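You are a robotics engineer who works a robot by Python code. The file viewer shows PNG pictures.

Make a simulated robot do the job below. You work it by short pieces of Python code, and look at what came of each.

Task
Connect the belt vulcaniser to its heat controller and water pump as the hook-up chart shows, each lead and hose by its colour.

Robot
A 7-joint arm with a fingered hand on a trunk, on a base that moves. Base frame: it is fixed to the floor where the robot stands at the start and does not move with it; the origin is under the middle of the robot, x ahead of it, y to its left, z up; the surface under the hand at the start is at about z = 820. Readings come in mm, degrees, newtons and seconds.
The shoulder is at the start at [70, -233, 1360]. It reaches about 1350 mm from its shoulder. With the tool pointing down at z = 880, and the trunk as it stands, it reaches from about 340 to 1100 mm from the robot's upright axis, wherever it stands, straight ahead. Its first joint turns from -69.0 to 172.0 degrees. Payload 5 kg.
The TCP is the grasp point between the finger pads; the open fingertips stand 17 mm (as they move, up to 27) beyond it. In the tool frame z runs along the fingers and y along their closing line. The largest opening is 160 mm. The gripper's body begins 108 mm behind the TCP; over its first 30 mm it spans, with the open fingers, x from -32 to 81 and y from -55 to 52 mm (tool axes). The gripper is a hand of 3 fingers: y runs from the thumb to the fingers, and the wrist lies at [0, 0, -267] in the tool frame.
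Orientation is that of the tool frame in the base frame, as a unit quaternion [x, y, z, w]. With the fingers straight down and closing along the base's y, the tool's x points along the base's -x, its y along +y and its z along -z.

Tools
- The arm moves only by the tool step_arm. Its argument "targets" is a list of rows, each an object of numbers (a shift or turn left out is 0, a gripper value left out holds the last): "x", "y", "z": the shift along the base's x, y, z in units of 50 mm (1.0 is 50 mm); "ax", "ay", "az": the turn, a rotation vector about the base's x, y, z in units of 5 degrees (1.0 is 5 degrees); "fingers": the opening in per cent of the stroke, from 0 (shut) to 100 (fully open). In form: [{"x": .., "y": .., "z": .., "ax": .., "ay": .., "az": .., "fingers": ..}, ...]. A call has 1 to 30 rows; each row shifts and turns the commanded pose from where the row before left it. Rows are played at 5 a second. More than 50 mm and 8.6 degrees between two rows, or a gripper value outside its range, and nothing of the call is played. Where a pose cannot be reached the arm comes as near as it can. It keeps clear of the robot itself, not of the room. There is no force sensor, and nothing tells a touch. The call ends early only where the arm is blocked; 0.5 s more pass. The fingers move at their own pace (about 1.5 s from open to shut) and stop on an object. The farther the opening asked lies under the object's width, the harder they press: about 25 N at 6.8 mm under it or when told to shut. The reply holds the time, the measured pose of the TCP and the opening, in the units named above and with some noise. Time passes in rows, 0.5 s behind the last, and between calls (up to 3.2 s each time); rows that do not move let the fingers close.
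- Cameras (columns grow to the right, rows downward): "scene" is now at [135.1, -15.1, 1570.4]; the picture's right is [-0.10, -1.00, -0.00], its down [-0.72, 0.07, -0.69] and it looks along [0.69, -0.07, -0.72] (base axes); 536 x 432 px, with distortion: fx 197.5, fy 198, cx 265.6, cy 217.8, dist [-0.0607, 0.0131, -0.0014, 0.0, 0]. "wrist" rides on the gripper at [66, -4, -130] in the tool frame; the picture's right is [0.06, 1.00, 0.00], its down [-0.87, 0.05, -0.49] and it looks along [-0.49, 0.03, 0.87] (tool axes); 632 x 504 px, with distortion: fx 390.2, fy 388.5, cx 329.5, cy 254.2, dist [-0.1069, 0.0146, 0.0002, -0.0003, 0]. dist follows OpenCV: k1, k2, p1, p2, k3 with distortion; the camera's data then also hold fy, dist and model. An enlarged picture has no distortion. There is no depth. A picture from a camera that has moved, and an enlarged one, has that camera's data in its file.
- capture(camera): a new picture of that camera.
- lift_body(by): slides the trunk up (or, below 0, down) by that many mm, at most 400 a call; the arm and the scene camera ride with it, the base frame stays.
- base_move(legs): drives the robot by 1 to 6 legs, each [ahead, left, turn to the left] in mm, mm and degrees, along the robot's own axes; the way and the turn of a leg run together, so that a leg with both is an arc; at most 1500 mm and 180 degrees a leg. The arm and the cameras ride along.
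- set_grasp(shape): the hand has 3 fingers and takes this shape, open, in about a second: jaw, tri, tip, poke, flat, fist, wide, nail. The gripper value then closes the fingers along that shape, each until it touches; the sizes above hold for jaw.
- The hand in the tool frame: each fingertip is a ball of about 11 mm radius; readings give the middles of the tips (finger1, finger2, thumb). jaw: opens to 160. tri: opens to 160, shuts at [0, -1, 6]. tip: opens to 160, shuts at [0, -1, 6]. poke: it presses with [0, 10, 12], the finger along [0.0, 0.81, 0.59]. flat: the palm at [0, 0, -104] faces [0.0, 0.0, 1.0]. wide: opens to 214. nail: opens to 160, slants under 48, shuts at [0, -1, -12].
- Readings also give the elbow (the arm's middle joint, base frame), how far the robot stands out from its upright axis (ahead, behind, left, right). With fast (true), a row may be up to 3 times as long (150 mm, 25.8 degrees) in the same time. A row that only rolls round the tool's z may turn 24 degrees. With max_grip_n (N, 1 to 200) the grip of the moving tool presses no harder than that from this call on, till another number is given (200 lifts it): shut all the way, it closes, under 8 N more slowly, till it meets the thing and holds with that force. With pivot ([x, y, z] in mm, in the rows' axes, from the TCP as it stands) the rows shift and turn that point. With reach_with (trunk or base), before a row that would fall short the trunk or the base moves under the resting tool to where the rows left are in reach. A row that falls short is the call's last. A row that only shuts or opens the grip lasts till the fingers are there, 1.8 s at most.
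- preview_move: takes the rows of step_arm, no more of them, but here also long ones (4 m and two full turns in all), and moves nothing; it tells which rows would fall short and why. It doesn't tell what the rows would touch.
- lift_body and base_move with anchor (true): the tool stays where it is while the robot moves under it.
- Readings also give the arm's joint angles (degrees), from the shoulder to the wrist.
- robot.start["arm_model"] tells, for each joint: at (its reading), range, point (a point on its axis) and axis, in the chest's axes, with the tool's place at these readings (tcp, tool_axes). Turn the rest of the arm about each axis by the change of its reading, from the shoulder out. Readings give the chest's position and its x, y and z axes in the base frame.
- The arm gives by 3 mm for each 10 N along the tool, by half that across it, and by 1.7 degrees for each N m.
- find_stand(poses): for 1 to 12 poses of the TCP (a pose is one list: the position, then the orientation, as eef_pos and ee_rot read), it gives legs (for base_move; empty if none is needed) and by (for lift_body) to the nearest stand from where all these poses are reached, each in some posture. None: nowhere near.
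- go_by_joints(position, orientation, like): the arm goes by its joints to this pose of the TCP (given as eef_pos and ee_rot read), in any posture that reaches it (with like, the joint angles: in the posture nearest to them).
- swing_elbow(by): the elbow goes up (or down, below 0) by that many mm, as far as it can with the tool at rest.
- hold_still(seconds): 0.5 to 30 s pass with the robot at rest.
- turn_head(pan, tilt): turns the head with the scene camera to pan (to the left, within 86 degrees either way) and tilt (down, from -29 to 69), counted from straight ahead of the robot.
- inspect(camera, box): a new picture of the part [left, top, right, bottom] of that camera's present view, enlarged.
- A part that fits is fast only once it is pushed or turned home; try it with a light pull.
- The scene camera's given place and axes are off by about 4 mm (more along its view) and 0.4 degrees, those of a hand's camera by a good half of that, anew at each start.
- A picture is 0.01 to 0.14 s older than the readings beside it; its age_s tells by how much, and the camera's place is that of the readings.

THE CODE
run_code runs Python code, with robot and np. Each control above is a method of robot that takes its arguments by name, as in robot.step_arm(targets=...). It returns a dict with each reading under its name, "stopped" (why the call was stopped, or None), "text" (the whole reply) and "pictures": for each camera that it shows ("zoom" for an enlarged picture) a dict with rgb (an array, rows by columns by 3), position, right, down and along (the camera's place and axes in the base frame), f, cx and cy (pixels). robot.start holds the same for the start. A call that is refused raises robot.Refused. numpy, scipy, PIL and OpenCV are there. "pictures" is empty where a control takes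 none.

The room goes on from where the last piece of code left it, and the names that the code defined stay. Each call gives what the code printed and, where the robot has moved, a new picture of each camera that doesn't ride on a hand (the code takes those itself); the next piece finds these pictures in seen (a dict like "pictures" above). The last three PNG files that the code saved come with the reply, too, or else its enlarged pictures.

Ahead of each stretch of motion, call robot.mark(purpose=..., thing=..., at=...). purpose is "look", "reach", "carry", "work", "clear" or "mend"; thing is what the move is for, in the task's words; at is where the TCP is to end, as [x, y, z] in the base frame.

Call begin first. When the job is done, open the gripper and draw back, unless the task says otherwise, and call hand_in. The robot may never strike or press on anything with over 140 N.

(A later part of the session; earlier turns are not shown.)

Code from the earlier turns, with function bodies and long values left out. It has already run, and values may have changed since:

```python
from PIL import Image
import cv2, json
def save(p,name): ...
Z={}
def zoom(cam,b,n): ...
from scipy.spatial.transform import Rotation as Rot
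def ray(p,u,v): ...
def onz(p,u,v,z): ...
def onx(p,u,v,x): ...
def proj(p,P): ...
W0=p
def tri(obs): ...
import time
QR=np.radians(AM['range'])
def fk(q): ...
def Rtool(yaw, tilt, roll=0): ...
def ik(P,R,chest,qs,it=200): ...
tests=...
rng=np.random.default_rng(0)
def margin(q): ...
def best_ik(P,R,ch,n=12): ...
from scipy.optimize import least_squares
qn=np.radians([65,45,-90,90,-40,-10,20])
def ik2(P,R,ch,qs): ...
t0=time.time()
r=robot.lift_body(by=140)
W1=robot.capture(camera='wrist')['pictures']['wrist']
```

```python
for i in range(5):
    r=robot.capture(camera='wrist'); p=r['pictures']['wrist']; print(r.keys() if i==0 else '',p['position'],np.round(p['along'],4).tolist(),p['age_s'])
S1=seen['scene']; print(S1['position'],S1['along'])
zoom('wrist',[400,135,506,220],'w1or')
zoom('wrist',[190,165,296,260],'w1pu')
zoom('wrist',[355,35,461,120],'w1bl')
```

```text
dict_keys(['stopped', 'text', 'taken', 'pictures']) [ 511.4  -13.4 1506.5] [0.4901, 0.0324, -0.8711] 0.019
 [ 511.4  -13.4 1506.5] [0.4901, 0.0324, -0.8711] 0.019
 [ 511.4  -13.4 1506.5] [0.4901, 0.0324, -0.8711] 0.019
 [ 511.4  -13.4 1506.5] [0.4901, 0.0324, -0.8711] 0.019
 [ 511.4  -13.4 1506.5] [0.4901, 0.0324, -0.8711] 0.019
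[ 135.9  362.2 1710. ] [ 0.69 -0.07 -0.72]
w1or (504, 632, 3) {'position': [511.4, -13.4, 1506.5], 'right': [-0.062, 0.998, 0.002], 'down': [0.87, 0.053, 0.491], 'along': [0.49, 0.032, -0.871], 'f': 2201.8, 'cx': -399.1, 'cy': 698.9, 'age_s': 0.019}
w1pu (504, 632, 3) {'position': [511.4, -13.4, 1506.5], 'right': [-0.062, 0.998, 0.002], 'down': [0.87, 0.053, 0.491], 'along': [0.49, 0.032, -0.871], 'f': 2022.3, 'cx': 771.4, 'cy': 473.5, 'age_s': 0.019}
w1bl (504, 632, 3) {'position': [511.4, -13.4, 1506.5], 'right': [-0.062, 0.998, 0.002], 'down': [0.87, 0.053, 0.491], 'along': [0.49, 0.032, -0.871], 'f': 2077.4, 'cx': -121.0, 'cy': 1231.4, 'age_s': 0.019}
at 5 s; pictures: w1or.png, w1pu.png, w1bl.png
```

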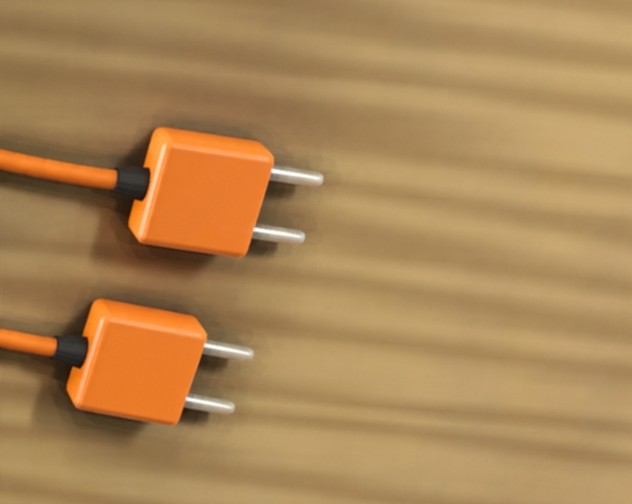

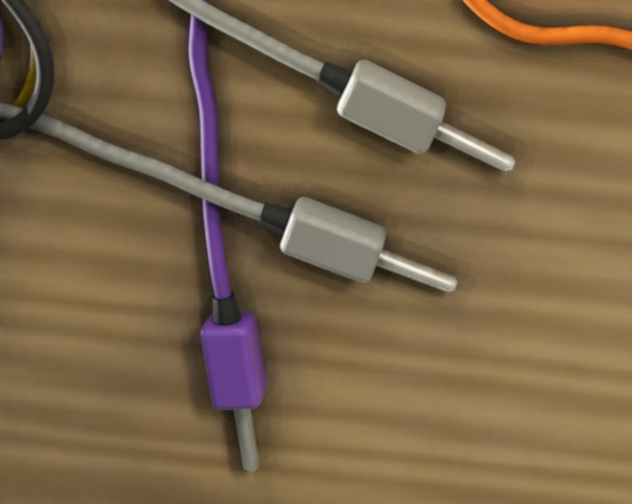

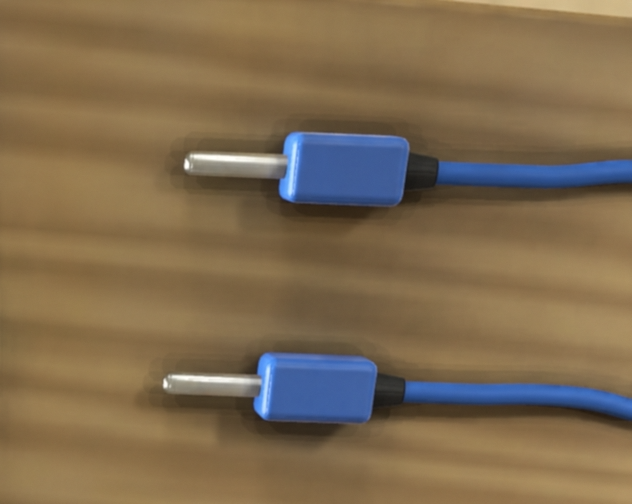

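```python
from scipy.ndimage import map_coordinates, gaussian_filter
def fib(n):
    i=np.arange(n)+.5; ph=np.arccos(1-2*i/n); th=np.pi*(1+5**.5)*i
    return np.stack([np.cos(th)*np.sin(ph),np.sin(th)*np.sin(ph),np.cos(ph)],1)
SPH=np.vstack([fib(150),np.eye(3),-np.eye(3)]); SG=np.array([[a,b,c] for a in(-1,1) for b in(-1,1) for c in(-1,1)],float)
CIR=np.stack([np.zeros(32),np.cos(np.arange(32)*np.pi/16),np.sin(np.arange(32)*np.pi/16)],1)
DIM={'hose':dict(L=36,W=20,H=20,r=2.5,Lp=30,rp=3.5,sp=0,Lc=10,rc=5,rc2=3.8),
     'heat':dict(L=36,W=34,H=18,r=2.5,Lp=18,rp=2.4,sp=9.5,Lc=10,rc=5,rc2=3.8),
     'probe':dict(L=30,W=14,H=14,r=2.0,Lp=14,rp=1.75,sp=0,Lc=10,rc=4,rc2=2.8)}
def parts(d):
    h=np.array([d['L'],d['W'],d['H']])/2-d['r']
    out=[(SG[:,None]*h+SPH[None]*d['r']).reshape(-1,3)]
    for s in ([0] if d['sp']==0 else [-d['sp'],d['sp']]):
        x0=d['L']/2; x1=x0+d['Lp']; rp=d['rp']
        out.append(np.vstack([CIR*rp+[x0,s,0],CIR*rp+[x1-rp*.5,s,0],CIR*rp*.6+[x1,s,0]]))
    out.append(np.vstack([CIR*d['rc']+[-d['L']/2,0,0],CIR*d['rc2']+[-d['L']/2-d['Lc'],0,0]]))
    return out
def hull(uv):
    h=uv[cv2.convexHull(uv.astype(np.float32),returnPoints=False)[:,0]]
    e=np.roll(h,-1,0)-h; l=np.linalg.norm(e,axis=1); k=l>1e-6; h,e,l=h[k],e[k],l[k]
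    n=np.stack([e[:,1],-e[:,0]],1)/l[:,None]
    if ((h-h.mean(0))*n).sum()<0: n=-n
    return h,e,l,n
def sdist(H,x):
    h,e,l,n=H; return (x@n.T-(h*n).sum(1)).max(1)
def hulls(p,d,P,R): return [hull(proj(p,q@R.T+P)) for q in parts(d)]
def labim(p):
    if '_lab' not in p:
        p['_lab']=gaussian_filter(cv2.cvtColor(p['rgb'].astype(np.float32)/255,cv2.COLOR_RGB2Lab),(1,1,0))
    return p['_lab']
def edges(p,Hs,rng_px,occ=(),step=5):
    lab=labim(p); out=[]; Hh,Ww=lab.shape[:2]
    for j,(h,e,l,n) in enumerate(Hs):
        c=np.r_[0,np.cumsum(l)]; s=np.arange(0,c[-1],step); i=np.searchsorted(c,s,side='right')-1
        x=h[i]+e[i]*((s-c[i])/l[i])[:,None]; nn=n[i]
        ok=(x[:,0]>4)&(x[:,0]<Ww-5)&(x[:,1]>4)&(x[:,1]<Hh-5)
        for k,H2 in enumerate(Hs):
            if k!=j: ok&=sdist(H2,x)>3
        for H2 in occ: ok&=sdist(H2,x)>2
        x,nn=x[ok],nn[ok]
        if len(x)==0: out.append(np.zeros((0,2))); continue
        t=np.arange(-rng_px-1,rng_px+1.01,.5); q=x[:,None]+nn[:,None]*t[None,:,None]
        v=np.stack([map_coordinates(lab[...,ch],[q[...,1],q[...,0]],order=1,mode='nearest') for ch in range(3)],-1)
        v=v*[0.6,1,1]
        g=np.linalg.norm(v[:,2:]-v[:,:-2],axis=-1); tt=t[1:-1]
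        w=g*np.exp(-.5*(tt/(rng_px*.9))**2); b=w[:,1:-1].argmax(1)+1; ii=np.arange(len(x))
        a0,a1,a2=g[ii,b-1],g[ii,b],g[ii,b+1]; off=np.clip(.5*(a0-a2)/np.minimum(a0-2*a1+a2,-1e-6),-1,1)*.5
        good=a1>0.9
        out.append((x+nn*(tt[b]+off)[:,None])[good])
    return out
def fitplug(pics,d,P,R,free=(),prior=None,ranges=(14,9,6,4,3),occs=None):
    d=dict(d); P0=np.array(P,float); R0_=R.copy(); x=np.r_[np.zeros(6),[d[k] for k in free]]
    def un(x):
        dd=dict(d); dd.update(zip(free,x[6:])); return dd,P0+x[:3],Rot.from_rotvec(x[3:6]*np.pi/180).as_matrix()@R0_
    for rg in ranges:
        dd,P,R=un(x); E=[edges(p,hulls(p,dd,P,R),rg,occs[i] if occs else ()) for i,p in enumerate(pics)]
        def f(x):
            dd,P,R=un(x); res=[]
            for p,Ep in zip(pics,E):
                for H,e in zip(hulls(p,dd,P,R),Ep):
                    if len(e): res.append(sdist(H,e))
            res=np.concatenate(res); c=max(1.0,rg/4); res=np.sign(res)*c*np.sqrt(np.log1p((res/c)**2))
            return np.r_[res,prior(P,R) if prior else []]
        s=least_squares(f,x,diff_step=None,x_scale=1.0,max_nfev=12,jac=lambda x:np.stack([(f(x+0.02*e)-f(x-0.02*e))/0.04 for e in np.eye(len(x))],1)); x=s.x
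    dd,P,R=un(x); return dict(d=dd,P=P,R=R,E=E,rms=float(np.sqrt(np.mean(s.fun**2))),n=len(s.fun))
def overlay(p,F,i=0,extra=()):
    im=p['rgb'].copy()
    for h,_,_,_ in hulls(p,F['d'],F['P'],F['R']): cv2.polylines(im,[np.round(h*16).astype(np.int32)],True,(0,255,255),1,cv2.LINE_AA,4)
    for h,_,_,_ in extra: cv2.polylines(im,[np.round(h*16).astype(np.int32)],True,(255,255,0),1,cv2.LINE_AA,4)
    if 'E' in F:
        for e in F['E'][i]:
            for u,v in e: cv2.circle(im,(int(round(u)),int(round(v))),1,(255,0,255),-1)
    return im
def Rz(a): return Rot.from_euler('z',a,degrees=True).as_matrix()
def ypr(R): return Rot.from_matrix(R).as_euler('ZYX',degrees=True)
def init2(p,tip,tail,d,z):
    a=onz(p,*tip,z); b=onz(p,*tail,z); u=(a-b)/np.linalg.norm(a-b)
    return (a-u*(d['L']/2+d['Lp'])+b+u*(d['L']/2+d['Lc']))/2,Rz(np.degrees(np.arctan2(u[1],u[0])))
flat=lambda P,R: np.r_[R[2,0]*57*3,R[2,1]*57*3]
ims=[]
for t0_,t1_,c0,c1 in [((490,168),(513,164),(322,77),(322,72)),((390,288),(456,286),(217,218),(263,212)),((124,467),(251,470),(144,298),(224,296))]:
    a,ra=tri([(Z['wgry'],*t0_),(Z['w1pu'],*t1_)]); b,rb=tri([(Z['wgry'],*c0),(Z['w1pu'],*c1)]); print(a,ra,b,rb,np.linalg.norm(a-b))
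    for n,t,c in (('wgry',t0_,c0),('w1pu',t1_,c1)):
        P,R=init2(Z[n],t,c,DIM['hose'],829)
        F=fitplug([Z[n]],DIM['hose'],P,R,free=('L','W','H','Lp','rp'),prior=lambda P,R:np.r_[flat(P,R),(P[2]-829)*10])
        print(n,F['P'],ypr(F['R']),{k:round(float(v),1) for k,v in F['d'].items()},F['rms'])
Image.fromarray(overlay(Z['w1pu'],F)).save('o.png')
```

```text
[773.16 -87.55 824.86] [1.0, 1.0] [ 742.69 -153.4   826.74] [0.9, 0.9] 72.57830290668176
wgry [ 751.63 -131.4   829.  ] [64.9   0.01 -0.03] {'L': 32.8, 'W': 17.7, 'H': 18.1, 'r': 2.5, 'Lp': 28.4, 'rp': 3.0, 'sp': 0.0, 'Lc': 10.0, 'rc': 5.0, 'rc2': 3.8} 0.3985190942943547
w1pu [ 754.08 -129.42  829.  ] [65.2   0.08  0.  ] {'L': 33.6, 'W': 18.2, 'H': 16.6, 'r': 2.5, 'Lp': 29.2, 'rp': 3.1, 'sp': 0.0, 'Lc': 10.0, 'rc': 5.0, 'rc2': 3.8} 0.37684937123294976
[ 822.18 -108.53  824.36] [0.9, 0.9] [ 796.04 -176.75  827.89] [0.6, 0.6] 73.1394464524808
wgry [ 802.99 -153.9   829.  ] [69.98  0.03 -0.04] {'L': 33.1, 'W': 17.7, 'H': 17.7, 'r': 2.5, 'Lp': 28.3, 'rp': 3.0, 'sp': 0.0, 'Lc': 10.0, 'rc': 5.0, 'rc2': 3.8} 0.37199901080864567
w1pu [ 805.74 -152.06  829.  ] [69.14  0.01 -0.01] {'L': 33.6, 'W': 23.1, 'H': 3.6, 'r': 2.5, 'Lp': 29.5, 'rp': 2.2, 'sp': 0.0, 'Lc': 10.0, 'rc': 5.0, 'rc2': 3.8} 0.5376492247413325
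[ 903.14 -187.92  827.09] [0.9, 0.9] [ 831.63 -193.97  824.15] [0.8, 0.8] 71.82539930821775
wgry [ 853.66 -193.58  829.  ] [ 3. -0. -0.] {'L': 32.6, 'W': 17.4, 'H': 18.1, 'r': 2.5, 'Lp': 29.7, 'rp': 4.4, 'sp': 0.0, 'Lc': 10.0, 'rc': 5.0, 'rc2': 3.8} 0.6153729223600566
w1pu [ 856.44 -191.22  829.  ] [ 4.41 -0.01  0.02] {'L': 33.5, 'W': 17.7, 'H': 17.1, 'r': 2.5, 'Lp': 29.7, 'rp': 3.0, 'sp': 0.0, 'Lc': 10.0, 'rc': 5.0, 'rc2': 3.8} 0.3155785333419493
at 5 s; pictures: o.png
```

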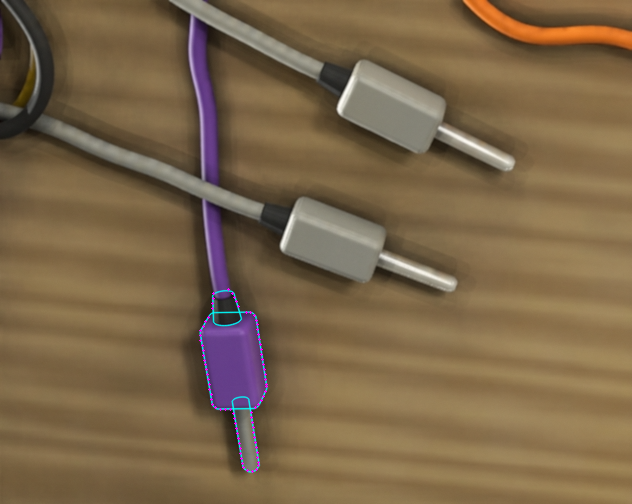

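```python
DIM['hose'].update(L=34,W=18,H=18,Lp=29.7,rp=3.0,Lc=9.5,rc=4.8,rc2=3.8)
def show(*ims,name='o.png'):
    h=max(i.shape[0] for i in ims); Image.fromarray(np.hstack([np.pad(i,((0,h-i.shape[0]),(0,0),(0,0))) for i in ims])).save(name)
ims=[]
for n,t,c,kind in (('wred',(372,150),(138,325),'heat'),('w1or',(243,380),(56,346),'heat'),('w1or',(313,207),(117,180),'heat'),('wgrn',(239,129),(208,330),'probe'),('wyel',(167,213),(359,185),'probe')):
    P,R=init2(Z[n],t,c,DIM[kind],827)
    F=fitplug([Z[n]],DIM[kind],P,R,free=('L','W','H','Lp','rp','Lc')+(('sp',) if kind=='heat' else ()),prior=lambda P,R:np.r_[flat(P,R),(P[2]-827)*10])
    print(n,F['P'],ypr(F['R']),{k:round(float(v),1) for k,v in F['d'].items()},F['rms']); ims.append(overlay(Z[n],F))
show(ims[0],ims[1],ims[3])
for yaw,P in ((88,[748,178,900]),):
    q,e,el=ik2(np.array(P,float),Rtool(yaw,25),np.array([4.6,372,1499.]),np.radians([65,45,-90,90,-40,-10,-40])); print(np.degrees(q),e,el)
```

```text
wred [ 553.65 -260.83  827.  ] [129.95  -0.06  -0.05] {'L': 35.7, 'W': 33.4, 'H': 18.7, 'r': 2.5, 'Lp': 18.6, 'rp': 1.9, 'sp': 9.5, 'Lc': 9.5, 'rc': 5.0, 'rc2': 3.8} 0.5555433309433851
w1or [757.15 178.11 827.  ] [83.17  0.09  0.1 ] {'L': 35.8, 'W': 33.4, 'H': 17.6, 'r': 2.5, 'Lp': 37.9, 'rp': 0.7, 'sp': 9.5, 'Lc': 8.3, 'rc': 5.0, 'rc2': 3.8} 0.4059727457602734
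w1or [700.08 188.07 827.  ] [85.6   0.09  0.1 ] {'L': 35.6, 'W': 33.3, 'H': 18.3, 'r': 2.5, 'Lp': 471104.4, 'rp': -0.7, 'sp': 9.5, 'Lc': 8.4, 'rc': 5.0, 'rc2': 3.8} 0.40756962029143634
wgrn [602.89 -47.51 827.  ] [-167.93    0.03    0.  ] {'L': 29.1, 'W': 13.9, 'H': 12.8, 'r': 2.0, 'Lp': 13.8, 'rp': 1.5, 'sp': 0.0, 'Lc': 10.4, 'rc': 4.0, 'rc2': 2.8} 0.4473538670711079
wyel [ 779.55 -550.24  827.  ] [-77.05   0.01   0.01] {'L': 29.0, 'W': 13.3, 'H': 13.3, 'r': 2.0, 'Lp': 13.8, 'rp': 1.7, 'sp': 0.0, 'Lc': 8.9, 'rc': 4.0, 'rc2': 2.8} 0.45579020967840395
[ 70.42  48.33 -94.33  94.72 -53.9    3.51 -45.13] 0.0007217413598548838 [ 448.61 -250.18 1366.34]
at 5 s; pictures: o.png
```

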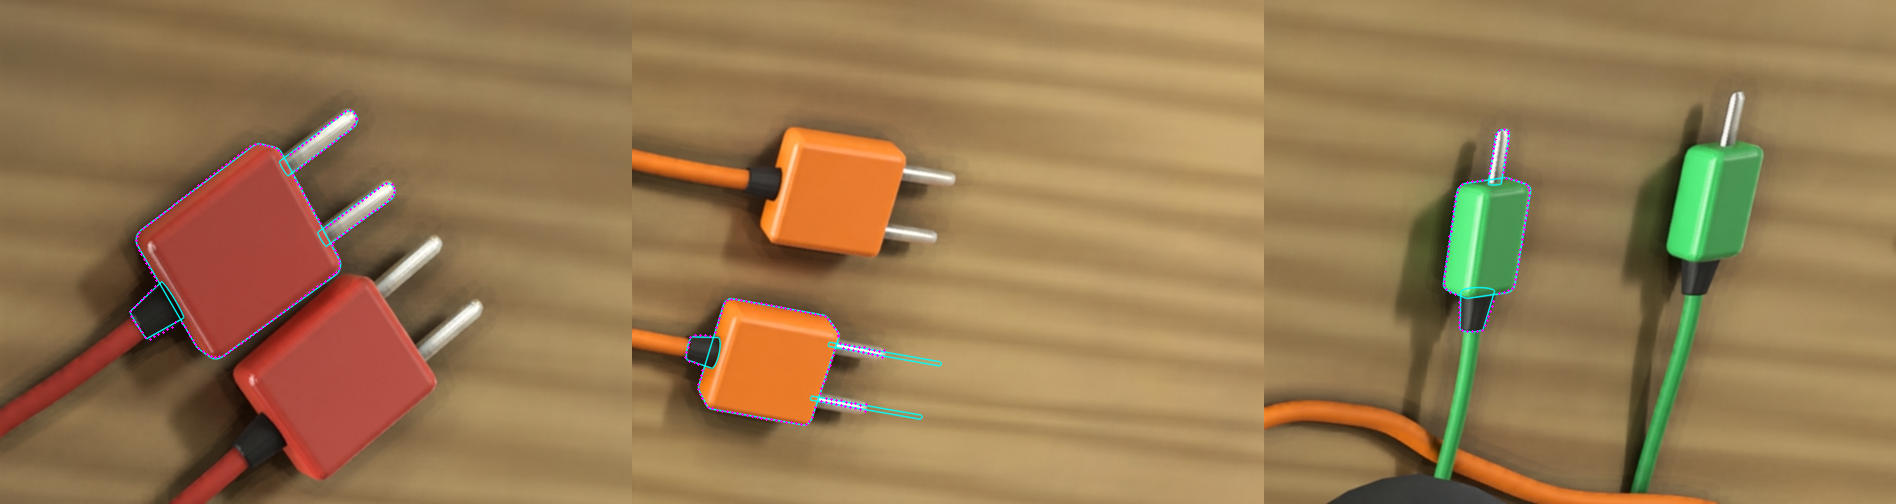

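```python
DIM['heat'].update(L=36,W=34,H=18,Lp=19,rp=2.3,Lc=9.5,rc=4.8,rc2=3.8); DIM['probe'].update(L=30,W=14,H=14,Lp=14,rp=1.7,Lc=9.5,rc=4,rc2=2.8)
def quat(R): return Rot.from_matrix(R).as_quat().tolist()
robot.mark(purpose='reach',thing='orange lead, first plug',at=[757,176,831])
r=robot.set_grasp(shape='tip'); print(r['text'])
Rg=Rtool(83.2,25); Pp=np.array([757,176,831.])-Rg[:,2]*130
q,e,el=ik2(Pp,Rg,np.array([4.6,372,1499.]),np.radians([65,45,-90,90,-40,-10,-40])); print(Pp,np.degrees(q),el)
r=robot.go_by_joints(position=Pp.tolist(),orientation=quat(Rg),like=np.degrees(q).tolist()); print(r['text'])
W2=robot.capture(camera='wrist')['pictures']['wrist']; save(W2,'w.png')
```

```text
time_s: 5.7
eef_pos: [576.3, -9.0, 1377.1]
ee_rot: [0.0, 1.0, 0.001, -0.001]
grip_width: 159.9
shape: tip
fingertips: [[15.0, 89.6, 6.5], [-15.0, 90.1, 6.9], [0.0, -92.0, 5.3]]
joint angles: [-14.2, 142.2, 15.2, 126.8, -50.7, 34.2, 63.6]
elbow: [215.1, -191.4, 1926.9]
trunk travel left (down, up): [-890.0, 50.0]
robot x, y, heading: [-0.2, 378.6, -0.1]
stands out: [641.0, 280.0, 280.0, 676.0]
chest position: [4.4, 371.9, 1498.9]
chest axes: [[1.0, -0.0006, -0.0028], [0.0006, 1.0, 0.0045], [0.0028, -0.0045, 1.0]]
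head pan, tilt: [-5.7, 46.3]
[750.49 121.45 948.82] [ 74.3   54.06 -94.9   97.79 -54.8    5.49 -41.68] [ 416.98 -288.13 1403.09]
time_s: 14.2
eef_pos: [748.9, 120.7, 948.2]
ee_rot: [-0.646, 0.732, 0.145, 0.162]
grip_width: 159.9
shape: tip
fingertips: [[15.0, 89.6, 6.5], [-15.0, 90.1, 6.9], [0.0, -92.0, 5.3]]
joint angles: [72.9, 54.2, -92.2, 98.6, -56.6, 4.1, -41.3]
elbow: [412.5, -289.2, 1396.2]
trunk travel left (down, up): [-890.0, 50.0]
robot x, y, heading: [-0.2, 378.6, -0.1]
stands out: [858.0, 280.0, 280.0, 760.0]
chest position: [6.7, 370.8, 1500.1]
chest axes: [[1.0, -0.0005, -0.0042], [0.0006, 1.0, 0.0049], [0.0042, -0.0049, 1.0]]
head pan, tilt: [-5.7, 46.3]
at 14 s; pictures: scene, w.png
```

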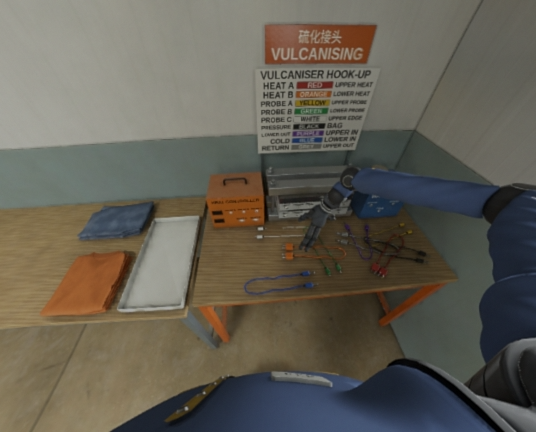

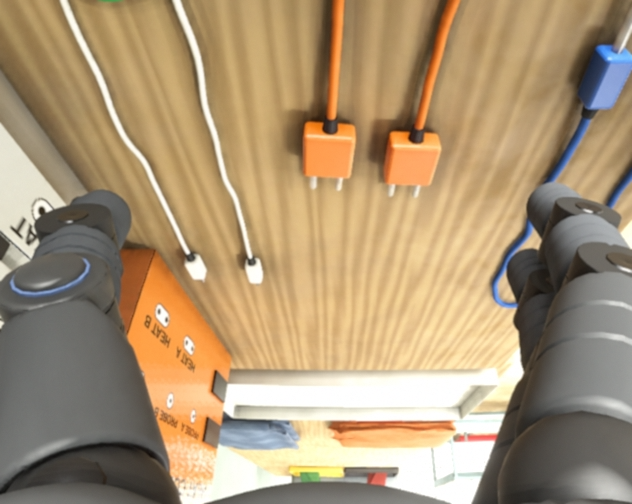

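```python
CMD=dict(P=Pp.copy(),R=Rg.copy(),g=100.0); LAST={'r':r}; LOG=[]
def camR(p):
    M=np.array([p['right'],p['down'],p['along']],float).T; u,_,vt=np.linalg.svd(M); return u@vt
def rd(r): return np.array(r['eef_pos'],float),Rot.from_quat(r['ee_rot']).as_matrix()
for rr,p in ((robot.start,W0),(r,W2)):
    P,R=rd(rr); print(R.T@(p['position']-P),Rot.from_matrix(R.T@camR(p)).as_rotvec(degrees=True))
def rows_to(path):
    rows=[]; P,R=CMD['P'],CMD['R']
    for P2,R2,g in path:
        dp=(P2-P)/50; dr=Rot.from_matrix(R2@R.T).as_rotvec(degrees=True)/5
        row=dict(x=dp[0],y=dp[1],z=dp[2],ax=dr[0],ay=dr[1],az=dr[2])
        if g is not None: row['fingers']=g
        rows.append({k:round(float(v),5) for k,v in row.items()}); P,R=P2,R2
    return rows
def brief(r):
    P,R=rd(r)
    print('t',r['time_s'],'stopped',r['stopped'],'pos',P,'err',P-CMD['P'],Rot.from_matrix(R@CMD['R'].T).as_rotvec(degrees=True),'w',r['grip_width'],'q',r['joint angles'],'tips',r['fingertips'])
def play(path,**kw):
    for i in range(0,len(path),30):
        seg=path[i:i+30]; r=robot.step_arm(targets=rows_to(seg),**kw)
        CMD['P'],CMD['R']=seg[-1][0].copy(),seg[-1][1].copy()
        gs=[s[2] for s in seg if s[2] is not None]
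        if gs: CMD['g']=gs[-1]
        LAST['r']=r; LOG.append(r['text'])
        if r['stopped']: print(r['text']); break
    brief(r); return r
def line(P,R=None,g=None,v=30,w=6.5,n=None):
    R=CMD['R'] if R is None else R; P=np.array(P,float)
    rv=Rot.from_matrix(R@CMD['R'].T).as_rotvec()
    n=n or max(1,int(np.ceil(max(np.linalg.norm(P-CMD['P'])/v,np.degrees(np.linalg.norm(rv))/w))))
    return [(CMD['P']+(P-CMD['P'])*k/n,Rot.from_rotvec(rv*k/n).as_matrix()@CMD['R'],g) for k in range(1,n+1)]
def wpic(name='w.png'):
    p=robot.capture(camera='wrist')['pictures']['wrist']
    if name: save(p,name)
    return p
def zq(cam,b):
    return robot.inspect(camera=cam,box=[int(round(x)) for x in b])['pictures']['zoom']
def zat(p,P,half,cam='wrist'):
    # enlarged picture round the 3D point P; half = half width in mm
    u,v=proj(p,P)[0]; Hh,Ww=p['rgb'].shape[:2]; dist=np.linalg.norm(np.array(P)-p['position'])
    hw=min(max(half*p['f']/dist,Ww/12),Ww/2); hh=hw*Hh/Ww
    u=np.clip(u,hw,Ww-hw); v=np.clip(v,hh,Hh-hh)
    return zq(cam,[u-hw,v-hh,u+hw,v+hh])
z2=zat(W2,[757,178,827],45); z2b=zat(W2,[700,188,827],45)
FO1=fitplug([z2],DIM['heat'],[757,178,827],Rz(83.2),prior=lambda P,R:flat(P,R),ranges=(25,16,9,6,4,3)); print(FO1['P'],ypr(FO1['R']),FO1['rms'])
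FO2=fitplug([z2b],DIM['heat'],[700,188,827],Rz(85.6),prior=lambda P,R:flat(P,R),ranges=(25,16,9,6,4,3)); print(FO2['P'],ypr(FO2['R']),FO2['rms'])
r=play(line(np.array([757,176,831.])-Rg[:,2]*55,g=26,v=13))
W3=wpic(); show(overlay(z2,FO1),overlay(z2b,FO2))
s=zq('scene',[270,180,370,270]); save(s,'s.png')
```

```text
[  67.86   -2.94 -129.47] [-23.65 -22.27  84.28]
[  64.64   -5.44 -128.04] [-23.66 -22.08  84.42]
[757.78 183.33 823.23] [82.67  0.9   0.15] 0.6331389962957733
[700.08 194.27 822.18] [85.1   0.42 -0.11] 0.5988215348317497
t 15.8 stopped None pos [753.4 151.  880.3] err [-0.85 -1.92 -0.55] [-0.04  0.31 -0.19] w 68.7 q [68.4, 50.1, -92.9, 94.4, -52.6, 1.5, -43.0] tips [[14.7, 39.1, 5.9], [-15.5, 38.9, 6.1], [-0.3, -51.5, 5.2]]
at 16 s; pictures: scene, w.png, o.png, s.png
```

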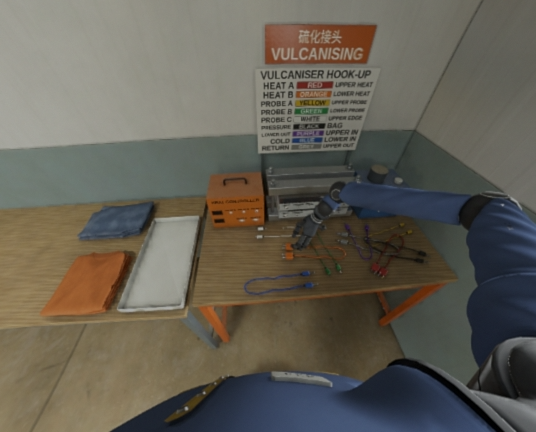

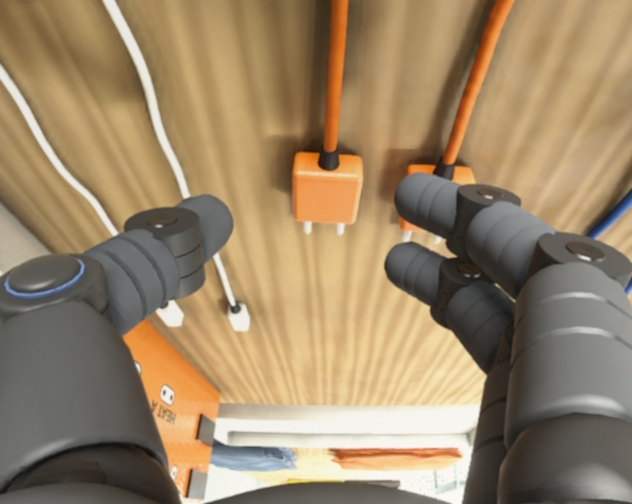

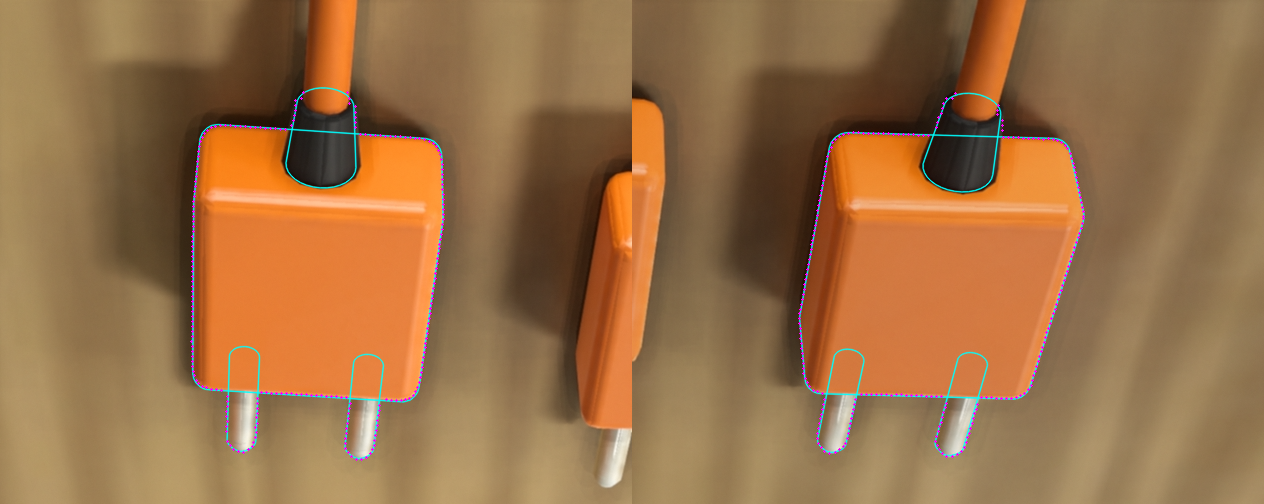

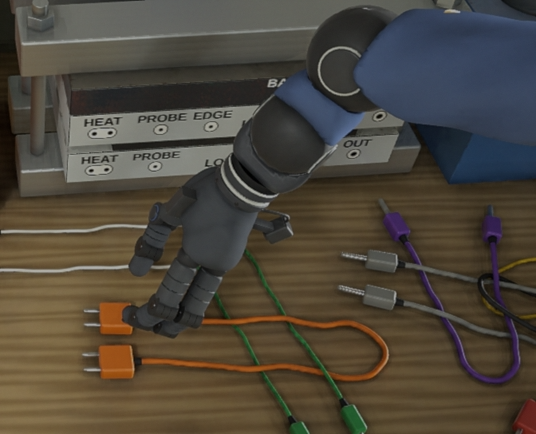

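```python
r=robot.hold_still(seconds=0.5); brief(r); LAST['r']=r
W3=wpic(); P,R=rd(r); print(R.T@(W3['position']-P),Rot.from_matrix(R.T@camR(W3)).as_rotvec(degrees=True))
S=robot.capture(camera='scene')['pictures']['scene']
s=zat(S,P+[0,-20,40],60,'scene'); save(s,'s.png')
z3=zat(W3,[757,181,825],40)
F=fitplug([z3],DIM['heat'],FO1['P'],FO1['R'],prior=lambda P,R:flat(P,R),ranges=(25,16,9,6,4,3)); print(F['P'],ypr(F['R']),F['rms'])
F=fitplug([z3,z2],DIM['heat'],F['P'],F['R'],free=('L','W','H','Lp','r'),prior=lambda P,R:flat(P,R),ranges=(16,9,6,4,3)); print(F['P'],ypr(F['R']),F['rms'],F['d'])
show(overlay(z3,F,0),overlay(z2,F,1))
```

```text
t 16.7 stopped None pos [753.4 151.2 880.7] err [-0.85 -1.72 -0.15] [ 0.13  0.16 -0.3 ] w 43.2 q [68.4, 50.1, -92.9, 94.4, -52.6, 1.5, -43.0] tips [[14.6, 30.2, 6.0], [-15.3, 29.8, 5.9], [0.2, -34.4, 5.4]]
[  63.88   -3.87 -128.68] [-23.62 -22.1   84.34]
[758.14 184.14 824.28] [82.67  1.    0.05] 0.6086806627188283
[757.32 176.14 832.23] [82.46  0.58 -0.2 ] 0.8246663078365835 {'L': np.float64(34.153877759205926), 'W': np.float64(32.369720950208674), 'H': np.float64(17.44204535365646), 'r': np.float64(3.0407787308433925), 'Lp': np.float64(17.96956991801982), 'rp': 2.3, 'sp': 9.5, 'Lc': 9.5, 'rc': 4.8, 'rc2': 3.8}
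at 17 s; pictures: scene, w.png, s.png, o.png
```

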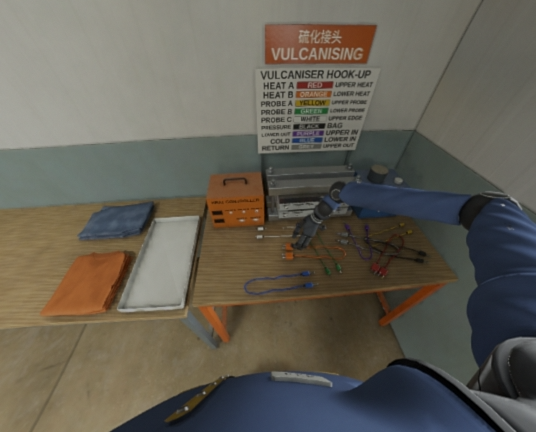

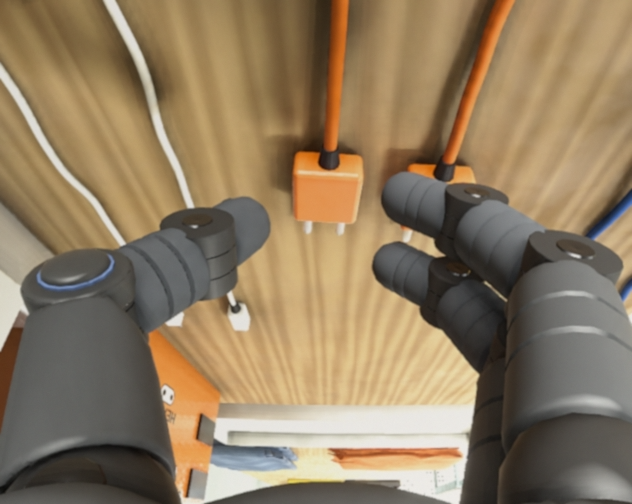

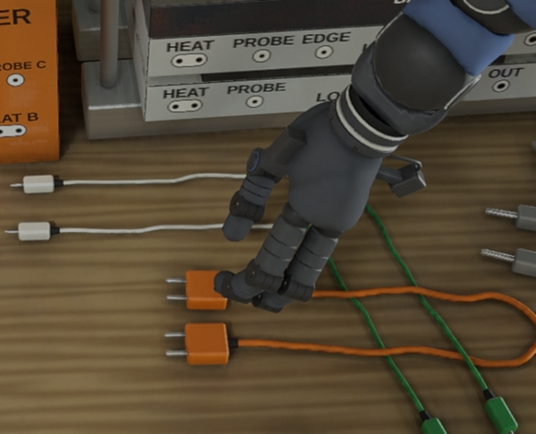

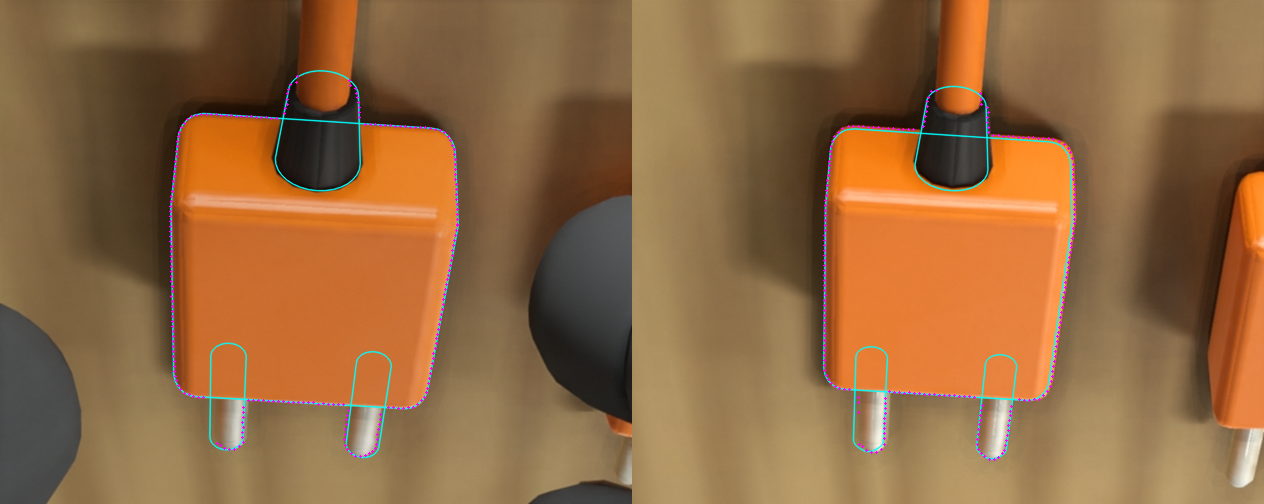

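```python
RC=Rot.from_rotvec([-23.64,-22.15,84.35],degrees=True).as_matrix(); TC=np.array([66,-4,-130.])
def toolcam(p): 
    q=dict(p); q.pop('_lab',None); q.update(position=TC.copy(),right=RC[:,0],down=RC[:,1],along=RC[:,2]); return q
pt=toolcam(W3)
print(proj(pt,np.array(r['fingertips'])))
for nm,(u,v),x in (('f1 dist',(478,194),28),('f1 mid',(577,249),29),('f2 dist',(452,266),-2),('th dist',(196,220),13),('th mid',(75,267),17)):
    print(nm,onx(pt,u,v,x))
a=zq('wrist',[360,150,520,310]); b=zq('wrist',[150,170,300,290]); show(a['rgb'],b['rgb'])
print(W3['position'],W2['position'],W3['position']-W2['position'])
```

```text
[[412.03 199.89]
 [399.19 267.89]
 [239.72 225.56]]
f1 dist [ 28.    43.29 -20.61]
f1 mid [ 29.    54.71 -55.74]
f2 dist [ -2.    43.8  -13.13]
th dist [ 13.   -42.92 -18.56]
th mid [ 17.   -60.44 -55.75]
[743.6  39.1 970.1] [ 740.6    8.  1036.7] [  3.   31.1 -66.6]
at 17 s; pictures: o.png
```

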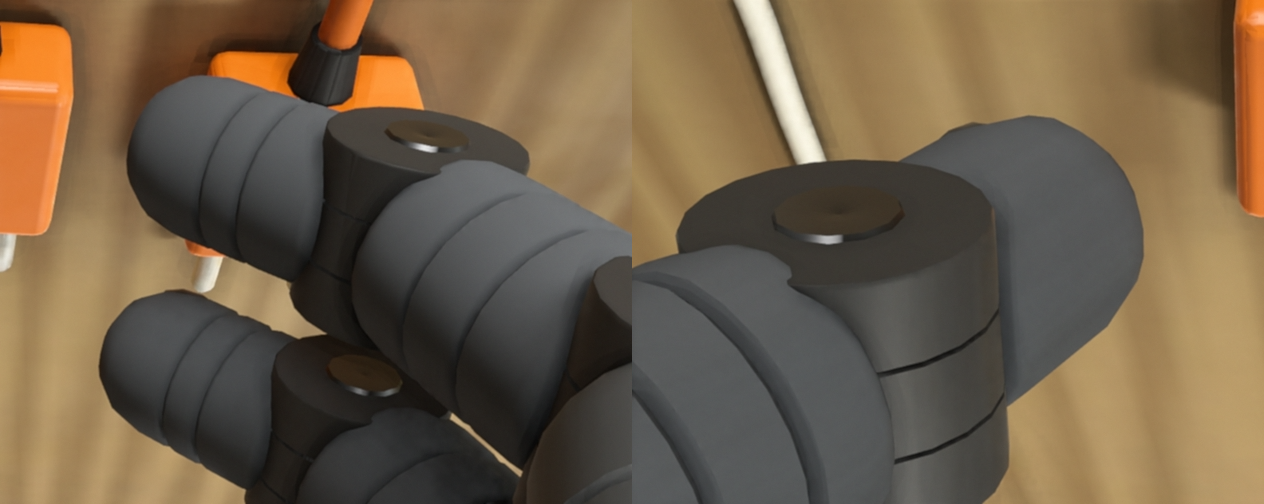

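```python
def fitball(p,C,axis,rad=11.,ranges=(14,8,5,3)):
    # p in tool frame; returns unit ray to the centre and angular radius
    o=p['position']; x=np.r_[proj(p,C)[0],rad/np.linalg.norm(C-o)]
    lab=labim(p); a2=proj(p,C+axis*5)[0]-x[:2]; a0=np.arctan2(a2[1],a2[0])
    def circ(x,th):
        _,d=ray(p,x[0],x[1]); e1=np.array(p['right'])-d*(d@p['right']); e1/=np.linalg.norm(e1); e2=np.cross(d,e1)
        return proj(p,o+100*(d*np.sqrt(1-x[2]**2)+x[2]*(np.cos(th)[:,None]*e1+np.sin(th)[:,None]*e2)))
    th=a0+np.radians(np.arange(-80,81,2.5))
    for rg in ranges:
        c=circ(x,th); n=c-x[:2]; n/=np.linalg.norm(n,axis=1)[:,None]; t=np.arange(-rg,rg+.01,.25); q=c[:,None]+n[:,None]*t[None,:,None]
        v=np.stack([map_coordinates(lab[...,ch],[q[...,1],q[...,0]],order=1,mode='nearest') for ch in range(3)],-1)
        g=np.linalg.norm(v[:,4:]-v[:,:-4],axis=-1); e=c+n*t[2:-2][g.argmax(1)][:,None]
        D=np.array([ray(p,*k)[1] for k in e])
        s=least_squares(lambda x:(np.sqrt(1-(D@ray(p,x[0],x[1])[1])**2)-x[2])*p['f'],x,x_scale=[1,1,1e-3],loss='soft_l1'); x=s.x
    return ray(p,x[0],x[1])[1],x[2],np.sqrt(np.mean(s.fun**2)),e
tips=np.array([[15,30,6],[-15,30,6],[0,-34.4,5.4]]); axs=np.array([[0,-.5,.87],[0,-.5,.87],[0,.35,.94]])
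obs=[]; ims=[]
for C,ax in zip(tips,axs):
    u,v=proj(pt,C)[0]; z=toolcam(zq('wrist',[u-60,v-48,u+60,v+48])); d,s,rms,e=fitball(z,C,ax,ranges=(25,14,8,5,3)); obs.append((C,d,s))
    print(C,d,11/s,np.linalg.norm(C-TC),rms); im=z['rgb'].copy()
    for a,b in e: cv2.circle(im,(int(a),int(b)),1,(255,0,255),-1)
    ims.append(im)
for C,ax in zip(np.array([[15,89.6,6.5],[0,-92,5.3]]),np.array([[0,.3,.95],[0,-.2,.97]])):
    d,s,rms,e=fitball(toolcam(W2),C,ax,ranges=(8,5,3)); print(C,d,11/s,np.linalg.norm(C-TC),rms); obs.append((C,d,s))
for use in (obs[:3],obs):
    A=sum(np.eye(3)-np.outer(d,d) for C,d,s in use); b=sum((np.eye(3)-np.outer(d,d))@C for C,d,s in use); T_=np.linalg.solve(A,b)
    print(T_,[(round(np.linalg.norm(np.cross(C-T_,d)),2),round(s*np.linalg.norm(C-T_),2)) for C,d,s in use])
show(*ims)
```

```text
[15. 30.  6.] [-0.34  0.22  0.91] 165.7969454001782 149.17439458566608 1.1786286221379199
[-15.  30.   6.] [-0.5   0.2   0.84] 176.80253157369316 161.90429271640699 1.0973719450016233
[  0.  -34.4   5.4] [-0.43 -0.19  0.88] 151.07814742772032 153.66626174928575 1.338374682941421
[15.  89.6  6.5] [-0.29  0.53  0.8 ] 198.28666755762185 173.18836566005234 0.4864954544861535
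[  0.  -92.    5.3] [-0.38 -0.49  0.78] 173.59058798568367 174.3734211398056 0.38630819743180256
[  67.86   -3.58 -134.51] [(np.float64(0.29), np.float64(10.21)), (np.float64(0.21), np.float64(10.36)), (np.float64(0.11), np.float64(11.54))]
[  67.54   -3.6  -134.51] [(np.float64(0.21), np.float64(10.2)), (np.float64(0.48), np.float64(10.35)), (np.float64(0.36), np.float64(11.53)), (np.float64(0.78), np.float64(9.82)), (np.float64(0.14), np.float64(11.32))]
at 17 s; pictures: o.png
```

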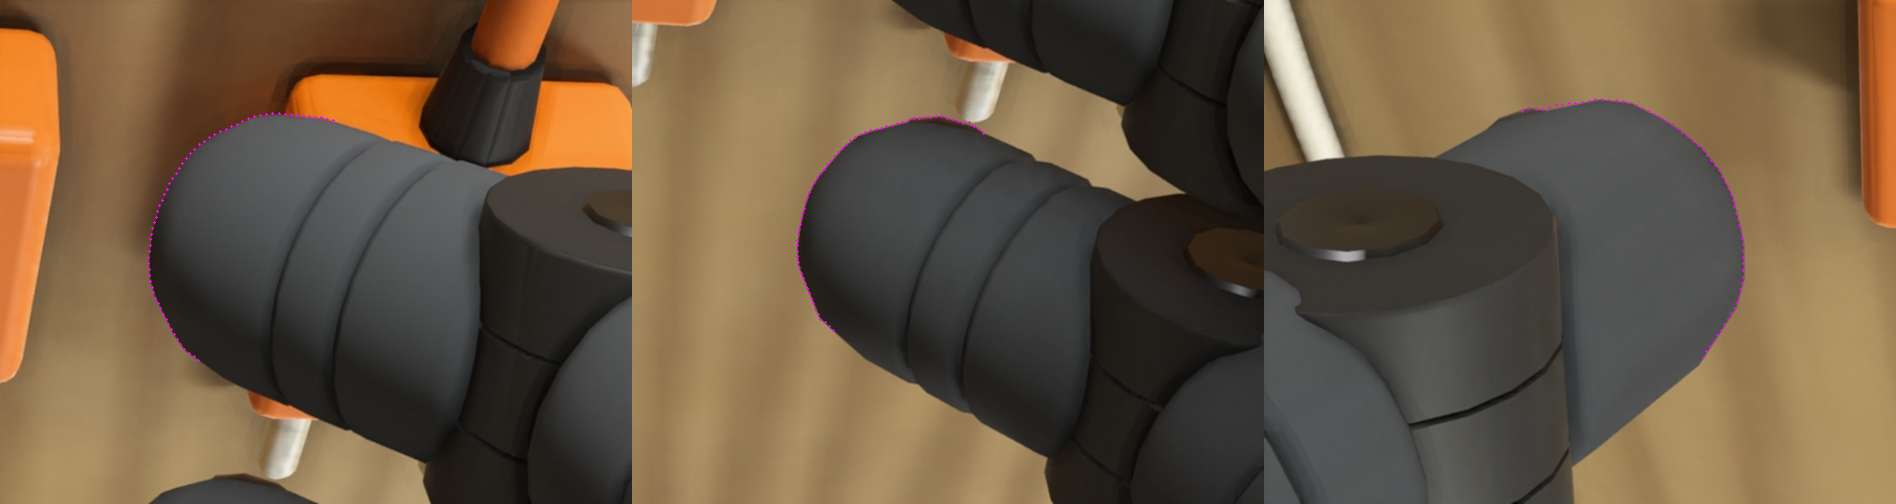

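```python
def adj(p,dt,dr=(0,0,0),fs=1.0):
    q=dict(p); Rc=camR(p); Rt=Rc@RC.T
    q['position']=np.array(p['position'])+Rt@np.array(dt,float); Rc=Rc@Rot.from_rotvec(dr,degrees=True).as_matrix()
    q['right'],q['down'],q['along']=Rc.T; q['f']=p['f']*fs
    if 'fy' in p: q['fy']=p['fy']*fs
    return q
# per-view fits give outline points; then one joint fit
views=[]
d=DIM['heat']
for p,P,R,ob in ((Z['w1or'],[757.15,178.11,827],Rz(83.2),0),(Z['w1or'],[700.08,188.07,827],Rz(85.6),1),(z2,FO1['P'],FO1['R'],0),(z2b,FO2['P'],FO2['R'],1),(z3,[758.14,184.14,824.28],FO1['R'],0)):
    F=fitplug([p],d,P,R,free=('L','H','r'),prior=lambda P,R:flat(P,R),ranges=(6,4,3)); views.append((p,F['E'][0],ob)); print(F['P'],F['rms'],{k:round(float(v),1) for k,v in F['d'].items()})
for dt in ([0,0,0],[1.6,0.4,-4.5]):
    def f(x):
        dd=dict(d,L=x[8],W=x[9],H=x[10],r=x[11]); res=[]
        for p,E,ob in views:
            H=hull(proj(adj(p,dt),parts(dd)[0]@Rz(x[ob*4+3]).T+x[ob*4:ob*4+3])); res.append(sdist(H,E[0])/p['f']*np.linalg.norm(p['position']-x[:3]))
        f.res=res; return np.concatenate(res)
    s=least_squares(f,[757,178,827,83,700,188,827,85,36,34,18,2.5],diff_step=1e-5,loss='soft_l1',f_scale=.2); f(s.x)
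    print(dt,s.x,[round(float(np.sqrt(np.mean(k**2))),2) for k in f.res])
```

```text
[760.96 181.02 816.7 ] 0.575040964625101 {'L': 36.3, 'W': 34.0, 'H': 18.2, 'r': 2.7, 'Lp': 19.0, 'rp': 2.3, 'sp': 9.5, 'Lc': 9.5, 'rc': 4.8, 'rc2': 3.8}
[702.99 191.11 816.87] 0.5993678238353823 {'L': 36.2, 'W': 34.0, 'H': 18.5, 'r': 2.7, 'Lp': 19.0, 'rp': 2.3, 'sp': 9.5, 'Lc': 9.5, 'rc': 4.8, 'rc2': 3.8}
[757.68 182.33 824.31] 0.416368936106785 {'L': 35.4, 'W': 34.0, 'H': 18.8, 'r': 3.2, 'Lp': 19.0, 'rp': 2.3, 'sp': 9.5, 'Lc': 9.5, 'rc': 4.8, 'rc2': 3.8}
[700.45 192.47 824.24] 0.45200137017570646 {'L': 36.0, 'W': 34.0, 'H': 18.1, 'r': 3.1, 'Lp': 19.0, 'rp': 2.3, 'sp': 9.5, 'Lc': 9.5, 'rc': 4.8, 'rc2': 3.8}
[758.04 183.29 825.03] 0.4029860916384188 {'L': 35.7, 'W': 34.0, 'H': 18.5, 'r': 3.2, 'Lp': 19.0, 'rp': 2.3, 'sp': 9.5, 'Lc': 9.5, 'rc': 4.8, 'rc2': 3.8}
[0, 0, 0] [757.38 178.67 829.01  82.62 700.92 189.61 827.28  84.82  35.33  33.31  17.61   3.09] [1.02, 1.28, 0.1, 0.17, 0.43]
[1.6, 0.4, -4.5] [757.01 179.5  828.04  82.66 699.63 189.6  827.26  85.03  36.35  34.07  17.92   3.26] [0.17, 0.14, 0.34, 0.07, 0.47]
at 17 s; pictures: none, as the robot has not moved
```

```python
DT=np.array([1.6,0.4,-4.5]); TABLE=819.3
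DIM['heat'].update(r=3.1,Lp=19); DIM['hose'].update(r=3.0); DIM['probe'].update(r=2.4)
def handpose(p):   # p: adjusted wrist picture
    Rt=camR(p)@RC.T; return np.array(p['position'])-Rt@(TC+DT),Rt
def wpic(name='w.png'):
    p=adj(robot.capture(camera='wrist')['pictures']['wrist'],DT)
    if name: save(p,name)
    return p
def zq(cam,b):
    p=robot.inspect(camera=cam,box=[int(round(x)) for x in b])['pictures']['zoom']
    return adj(p,DT) if cam=='wrist' else p
def spic(): return robot.capture(camera='scene')['pictures']['scene']
def fingerocc(p,grow=1.5):
    P,R=handpose(p); out=[]
    for t,rad,sl in zip(np.array(LAST['r']['fingertips']),(10.4,10.4,11.6),(.5,.5,-.36)):
        pts=np.vstack([t+SPH*(rad+grow),t+np.array([0,sl*27,-24])+SPH*(14+grow)])
        out.append(hull(proj(p,pts@R.T+P)))
    return out
def look_plug(kind,P,R,W=None,half=42,prior=None,ranges=(25,16,9,6,4,3),occ=True):
    W=W or wpic(); z=zat(W,P,half)
    pr=prior or (lambda P_,R_:np.r_[flat(P_,R_),(P_[2]-TABLE-DIM[kind]['H']/2)*1.0])
    oc=fingerocc(z) if occ else []
    F=fitplug([z],DIM[kind],P,R,prior=pr,ranges=ranges,occs=[oc]); F['im']=overlay(z,F,0,oc); F['z']=z; F['kind']=kind
    print(kind,'P',F['P'],'ypr',ypr(F['R']),'rms',round(F['rms'],2),'n',F['n']); return F
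def grasp_pose(kind,P,yaw,a=15,tilt=10,psi=9,clr=0.6,opening=None,gapf=None,roll=0):
    d=DIM[kind]; R=Rz(yaw)@Rot.from_euler('x',roll,degrees=True).as_matrix()@Rtool(psi,tilt); s,c=np.sin(np.radians(psi)),np.cos(np.radians(psi))
    span=(d['W']+21.7-15*s)/c; yf=span/2-1
    side=d['W']/2+10.2
    if gapf is not None: yf=(opening+21.5)/2-1.5; side+=gapf
    f2=np.array(P,float)+Rz(yaw)@np.array([d['L']/2-a,side,0])
    T=f2-R@np.array([-15,yf,6.])
    low=min((T+R@np.array([15,yf,6.]))[2]-10.4,(T+R@np.array([0,yf-span,5.4]))[2]-11.5)
    T[2]+=TABLE+clr-low
    return T,R
def cmd_for(Pd,Rd,W):   # command that brings the true hand (seen by picture W) to Pd,Rd
    P,R=handpose(W); return CMD['P']+(Pd-P),Rd@R.T@CMD['R']
W3=wpic(None); print(handpose(W3)[0],LAST['r']['eef_pos'])
FO1=look_plug('heat',[757,180,828],Rz(82.6),W3); 
yaw=ypr(FO1['R'])[0]
o2=np.array([699.63,189.6,828])+Rz(85.03)@np.array([0,-17,0]); print('gap',(Rz(82.66).T@(o2-[757.01,179.5,828]))-[0,17,0])
Pg,Rg=grasp_pose('heat',FO1['P'],yaw,opening=39,gapf=1.0); print(Pg)
Pc,Rc=cmd_for(Pg+[0,0,24],Rg,W3)
r=play(line(Pc,Rc,g=39/1.6,v=10,w=4)+line(Pc,Rc,n=1)[:0])
W4=wpic(); print(handpose(W4)[0]-Pg)
FO1=look_plug('heat',FO1['P'],FO1['R'],W4); show(FO1['im'])
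```

```text
[753.52 153.61 880.32] [753.4, 151.2, 880.7]
heat P [757.21 179.89 828.56] ypr [82.66  0.59 -0.  ] rms 0.45 n 233
gap [ 3.39 24.21  0.  ]
[758.82 171.5  838.81]
t 18.2 stopped None pos [760.  171.3 864.3] err [0.45 0.5  0.96] [ 0.37  0.02 -0.11] w 39.7 q [73.7, 40.9, -99.1, 91.5, -62.7, -6.1, -43.8] tips [[14.6, 30.2, 6.0], [-15.3, 29.8, 5.9], [-0.6, -31.4, 5.1]]
[ 1.16  0.37 24.13]
heat P [757.1  179.28 829.06] ypr [82.69  0.74 -0.01] rms 0.52 n 264
at 18 s; pictures: scene, w.png, o.png
```

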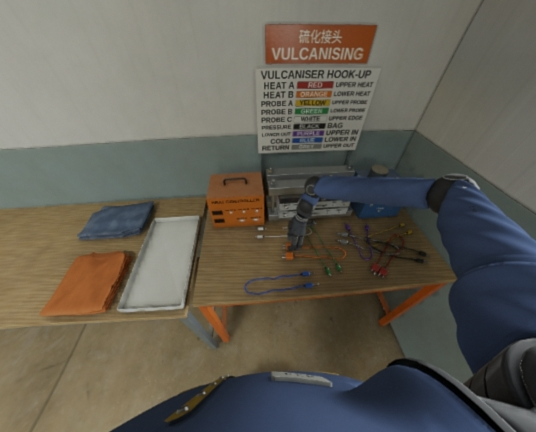

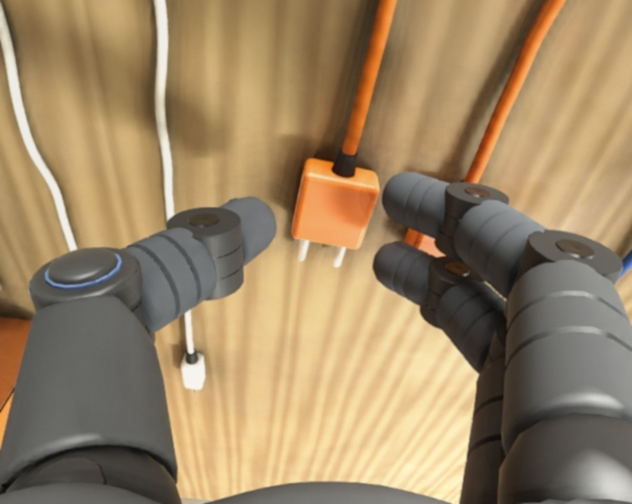

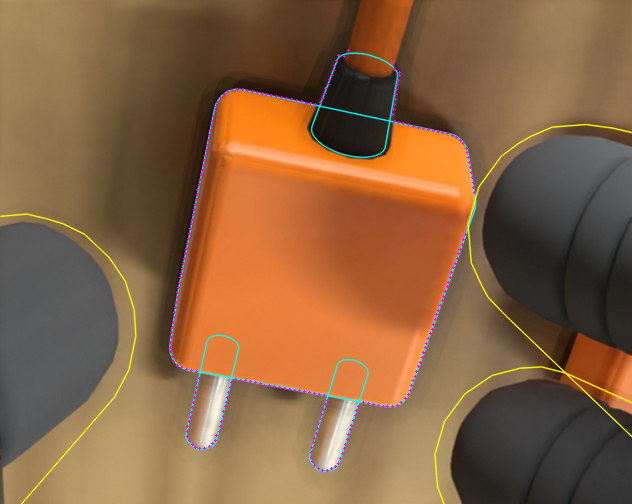

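```python
TABLE=819.8
Pg,Rg=grasp_pose('heat',FO1['P'],ypr(FO1['R'])[0],opening=41.5,gapf=1.3); print(Pg)
Pc,Rc=cmd_for(Pg,Rg,W4)
r=play(line(Pc,Rc,v=8)+[(Pc,Rc,None),(Pc,Rc,0)])
W5=wpic(); Ph,Rh=handpose(W5); print(Ph-Pg)
FO1g=look_plug('heat',FO1['P'],FO1['R'],W5,prior=lambda P,R:[]); show(FO1g['im'])
print('in hand',Rh.T@(FO1g['P']-Ph),ypr(Rh@Rtool(0,0).T))
```

```text
[759.66 170.96 839.31]
t 20.1 stopped None pos [758.9 168.8 841.5] err [-0.33 -1.09  1.79] [ 0.25  0.06 -0.08] w 24.6 q [72.4, 40.0, -99.6, 89.4, -61.8, -6.5, -45.0] tips [[14.7, 20.6, 5.3], [-14.4, 25.6, 6.3], [0.2, -21.5, 5.3]]
[ 2.22 -0.64  1.06]
heat P [758.17 176.92 832.04] ypr [85.6   2.94  5.87] rms 0.85 n 96
in hand [-5.2   3.47  9.37] [91.74 -9.82  0.21]
at 20 s; pictures: scene, w.png, o.png
```

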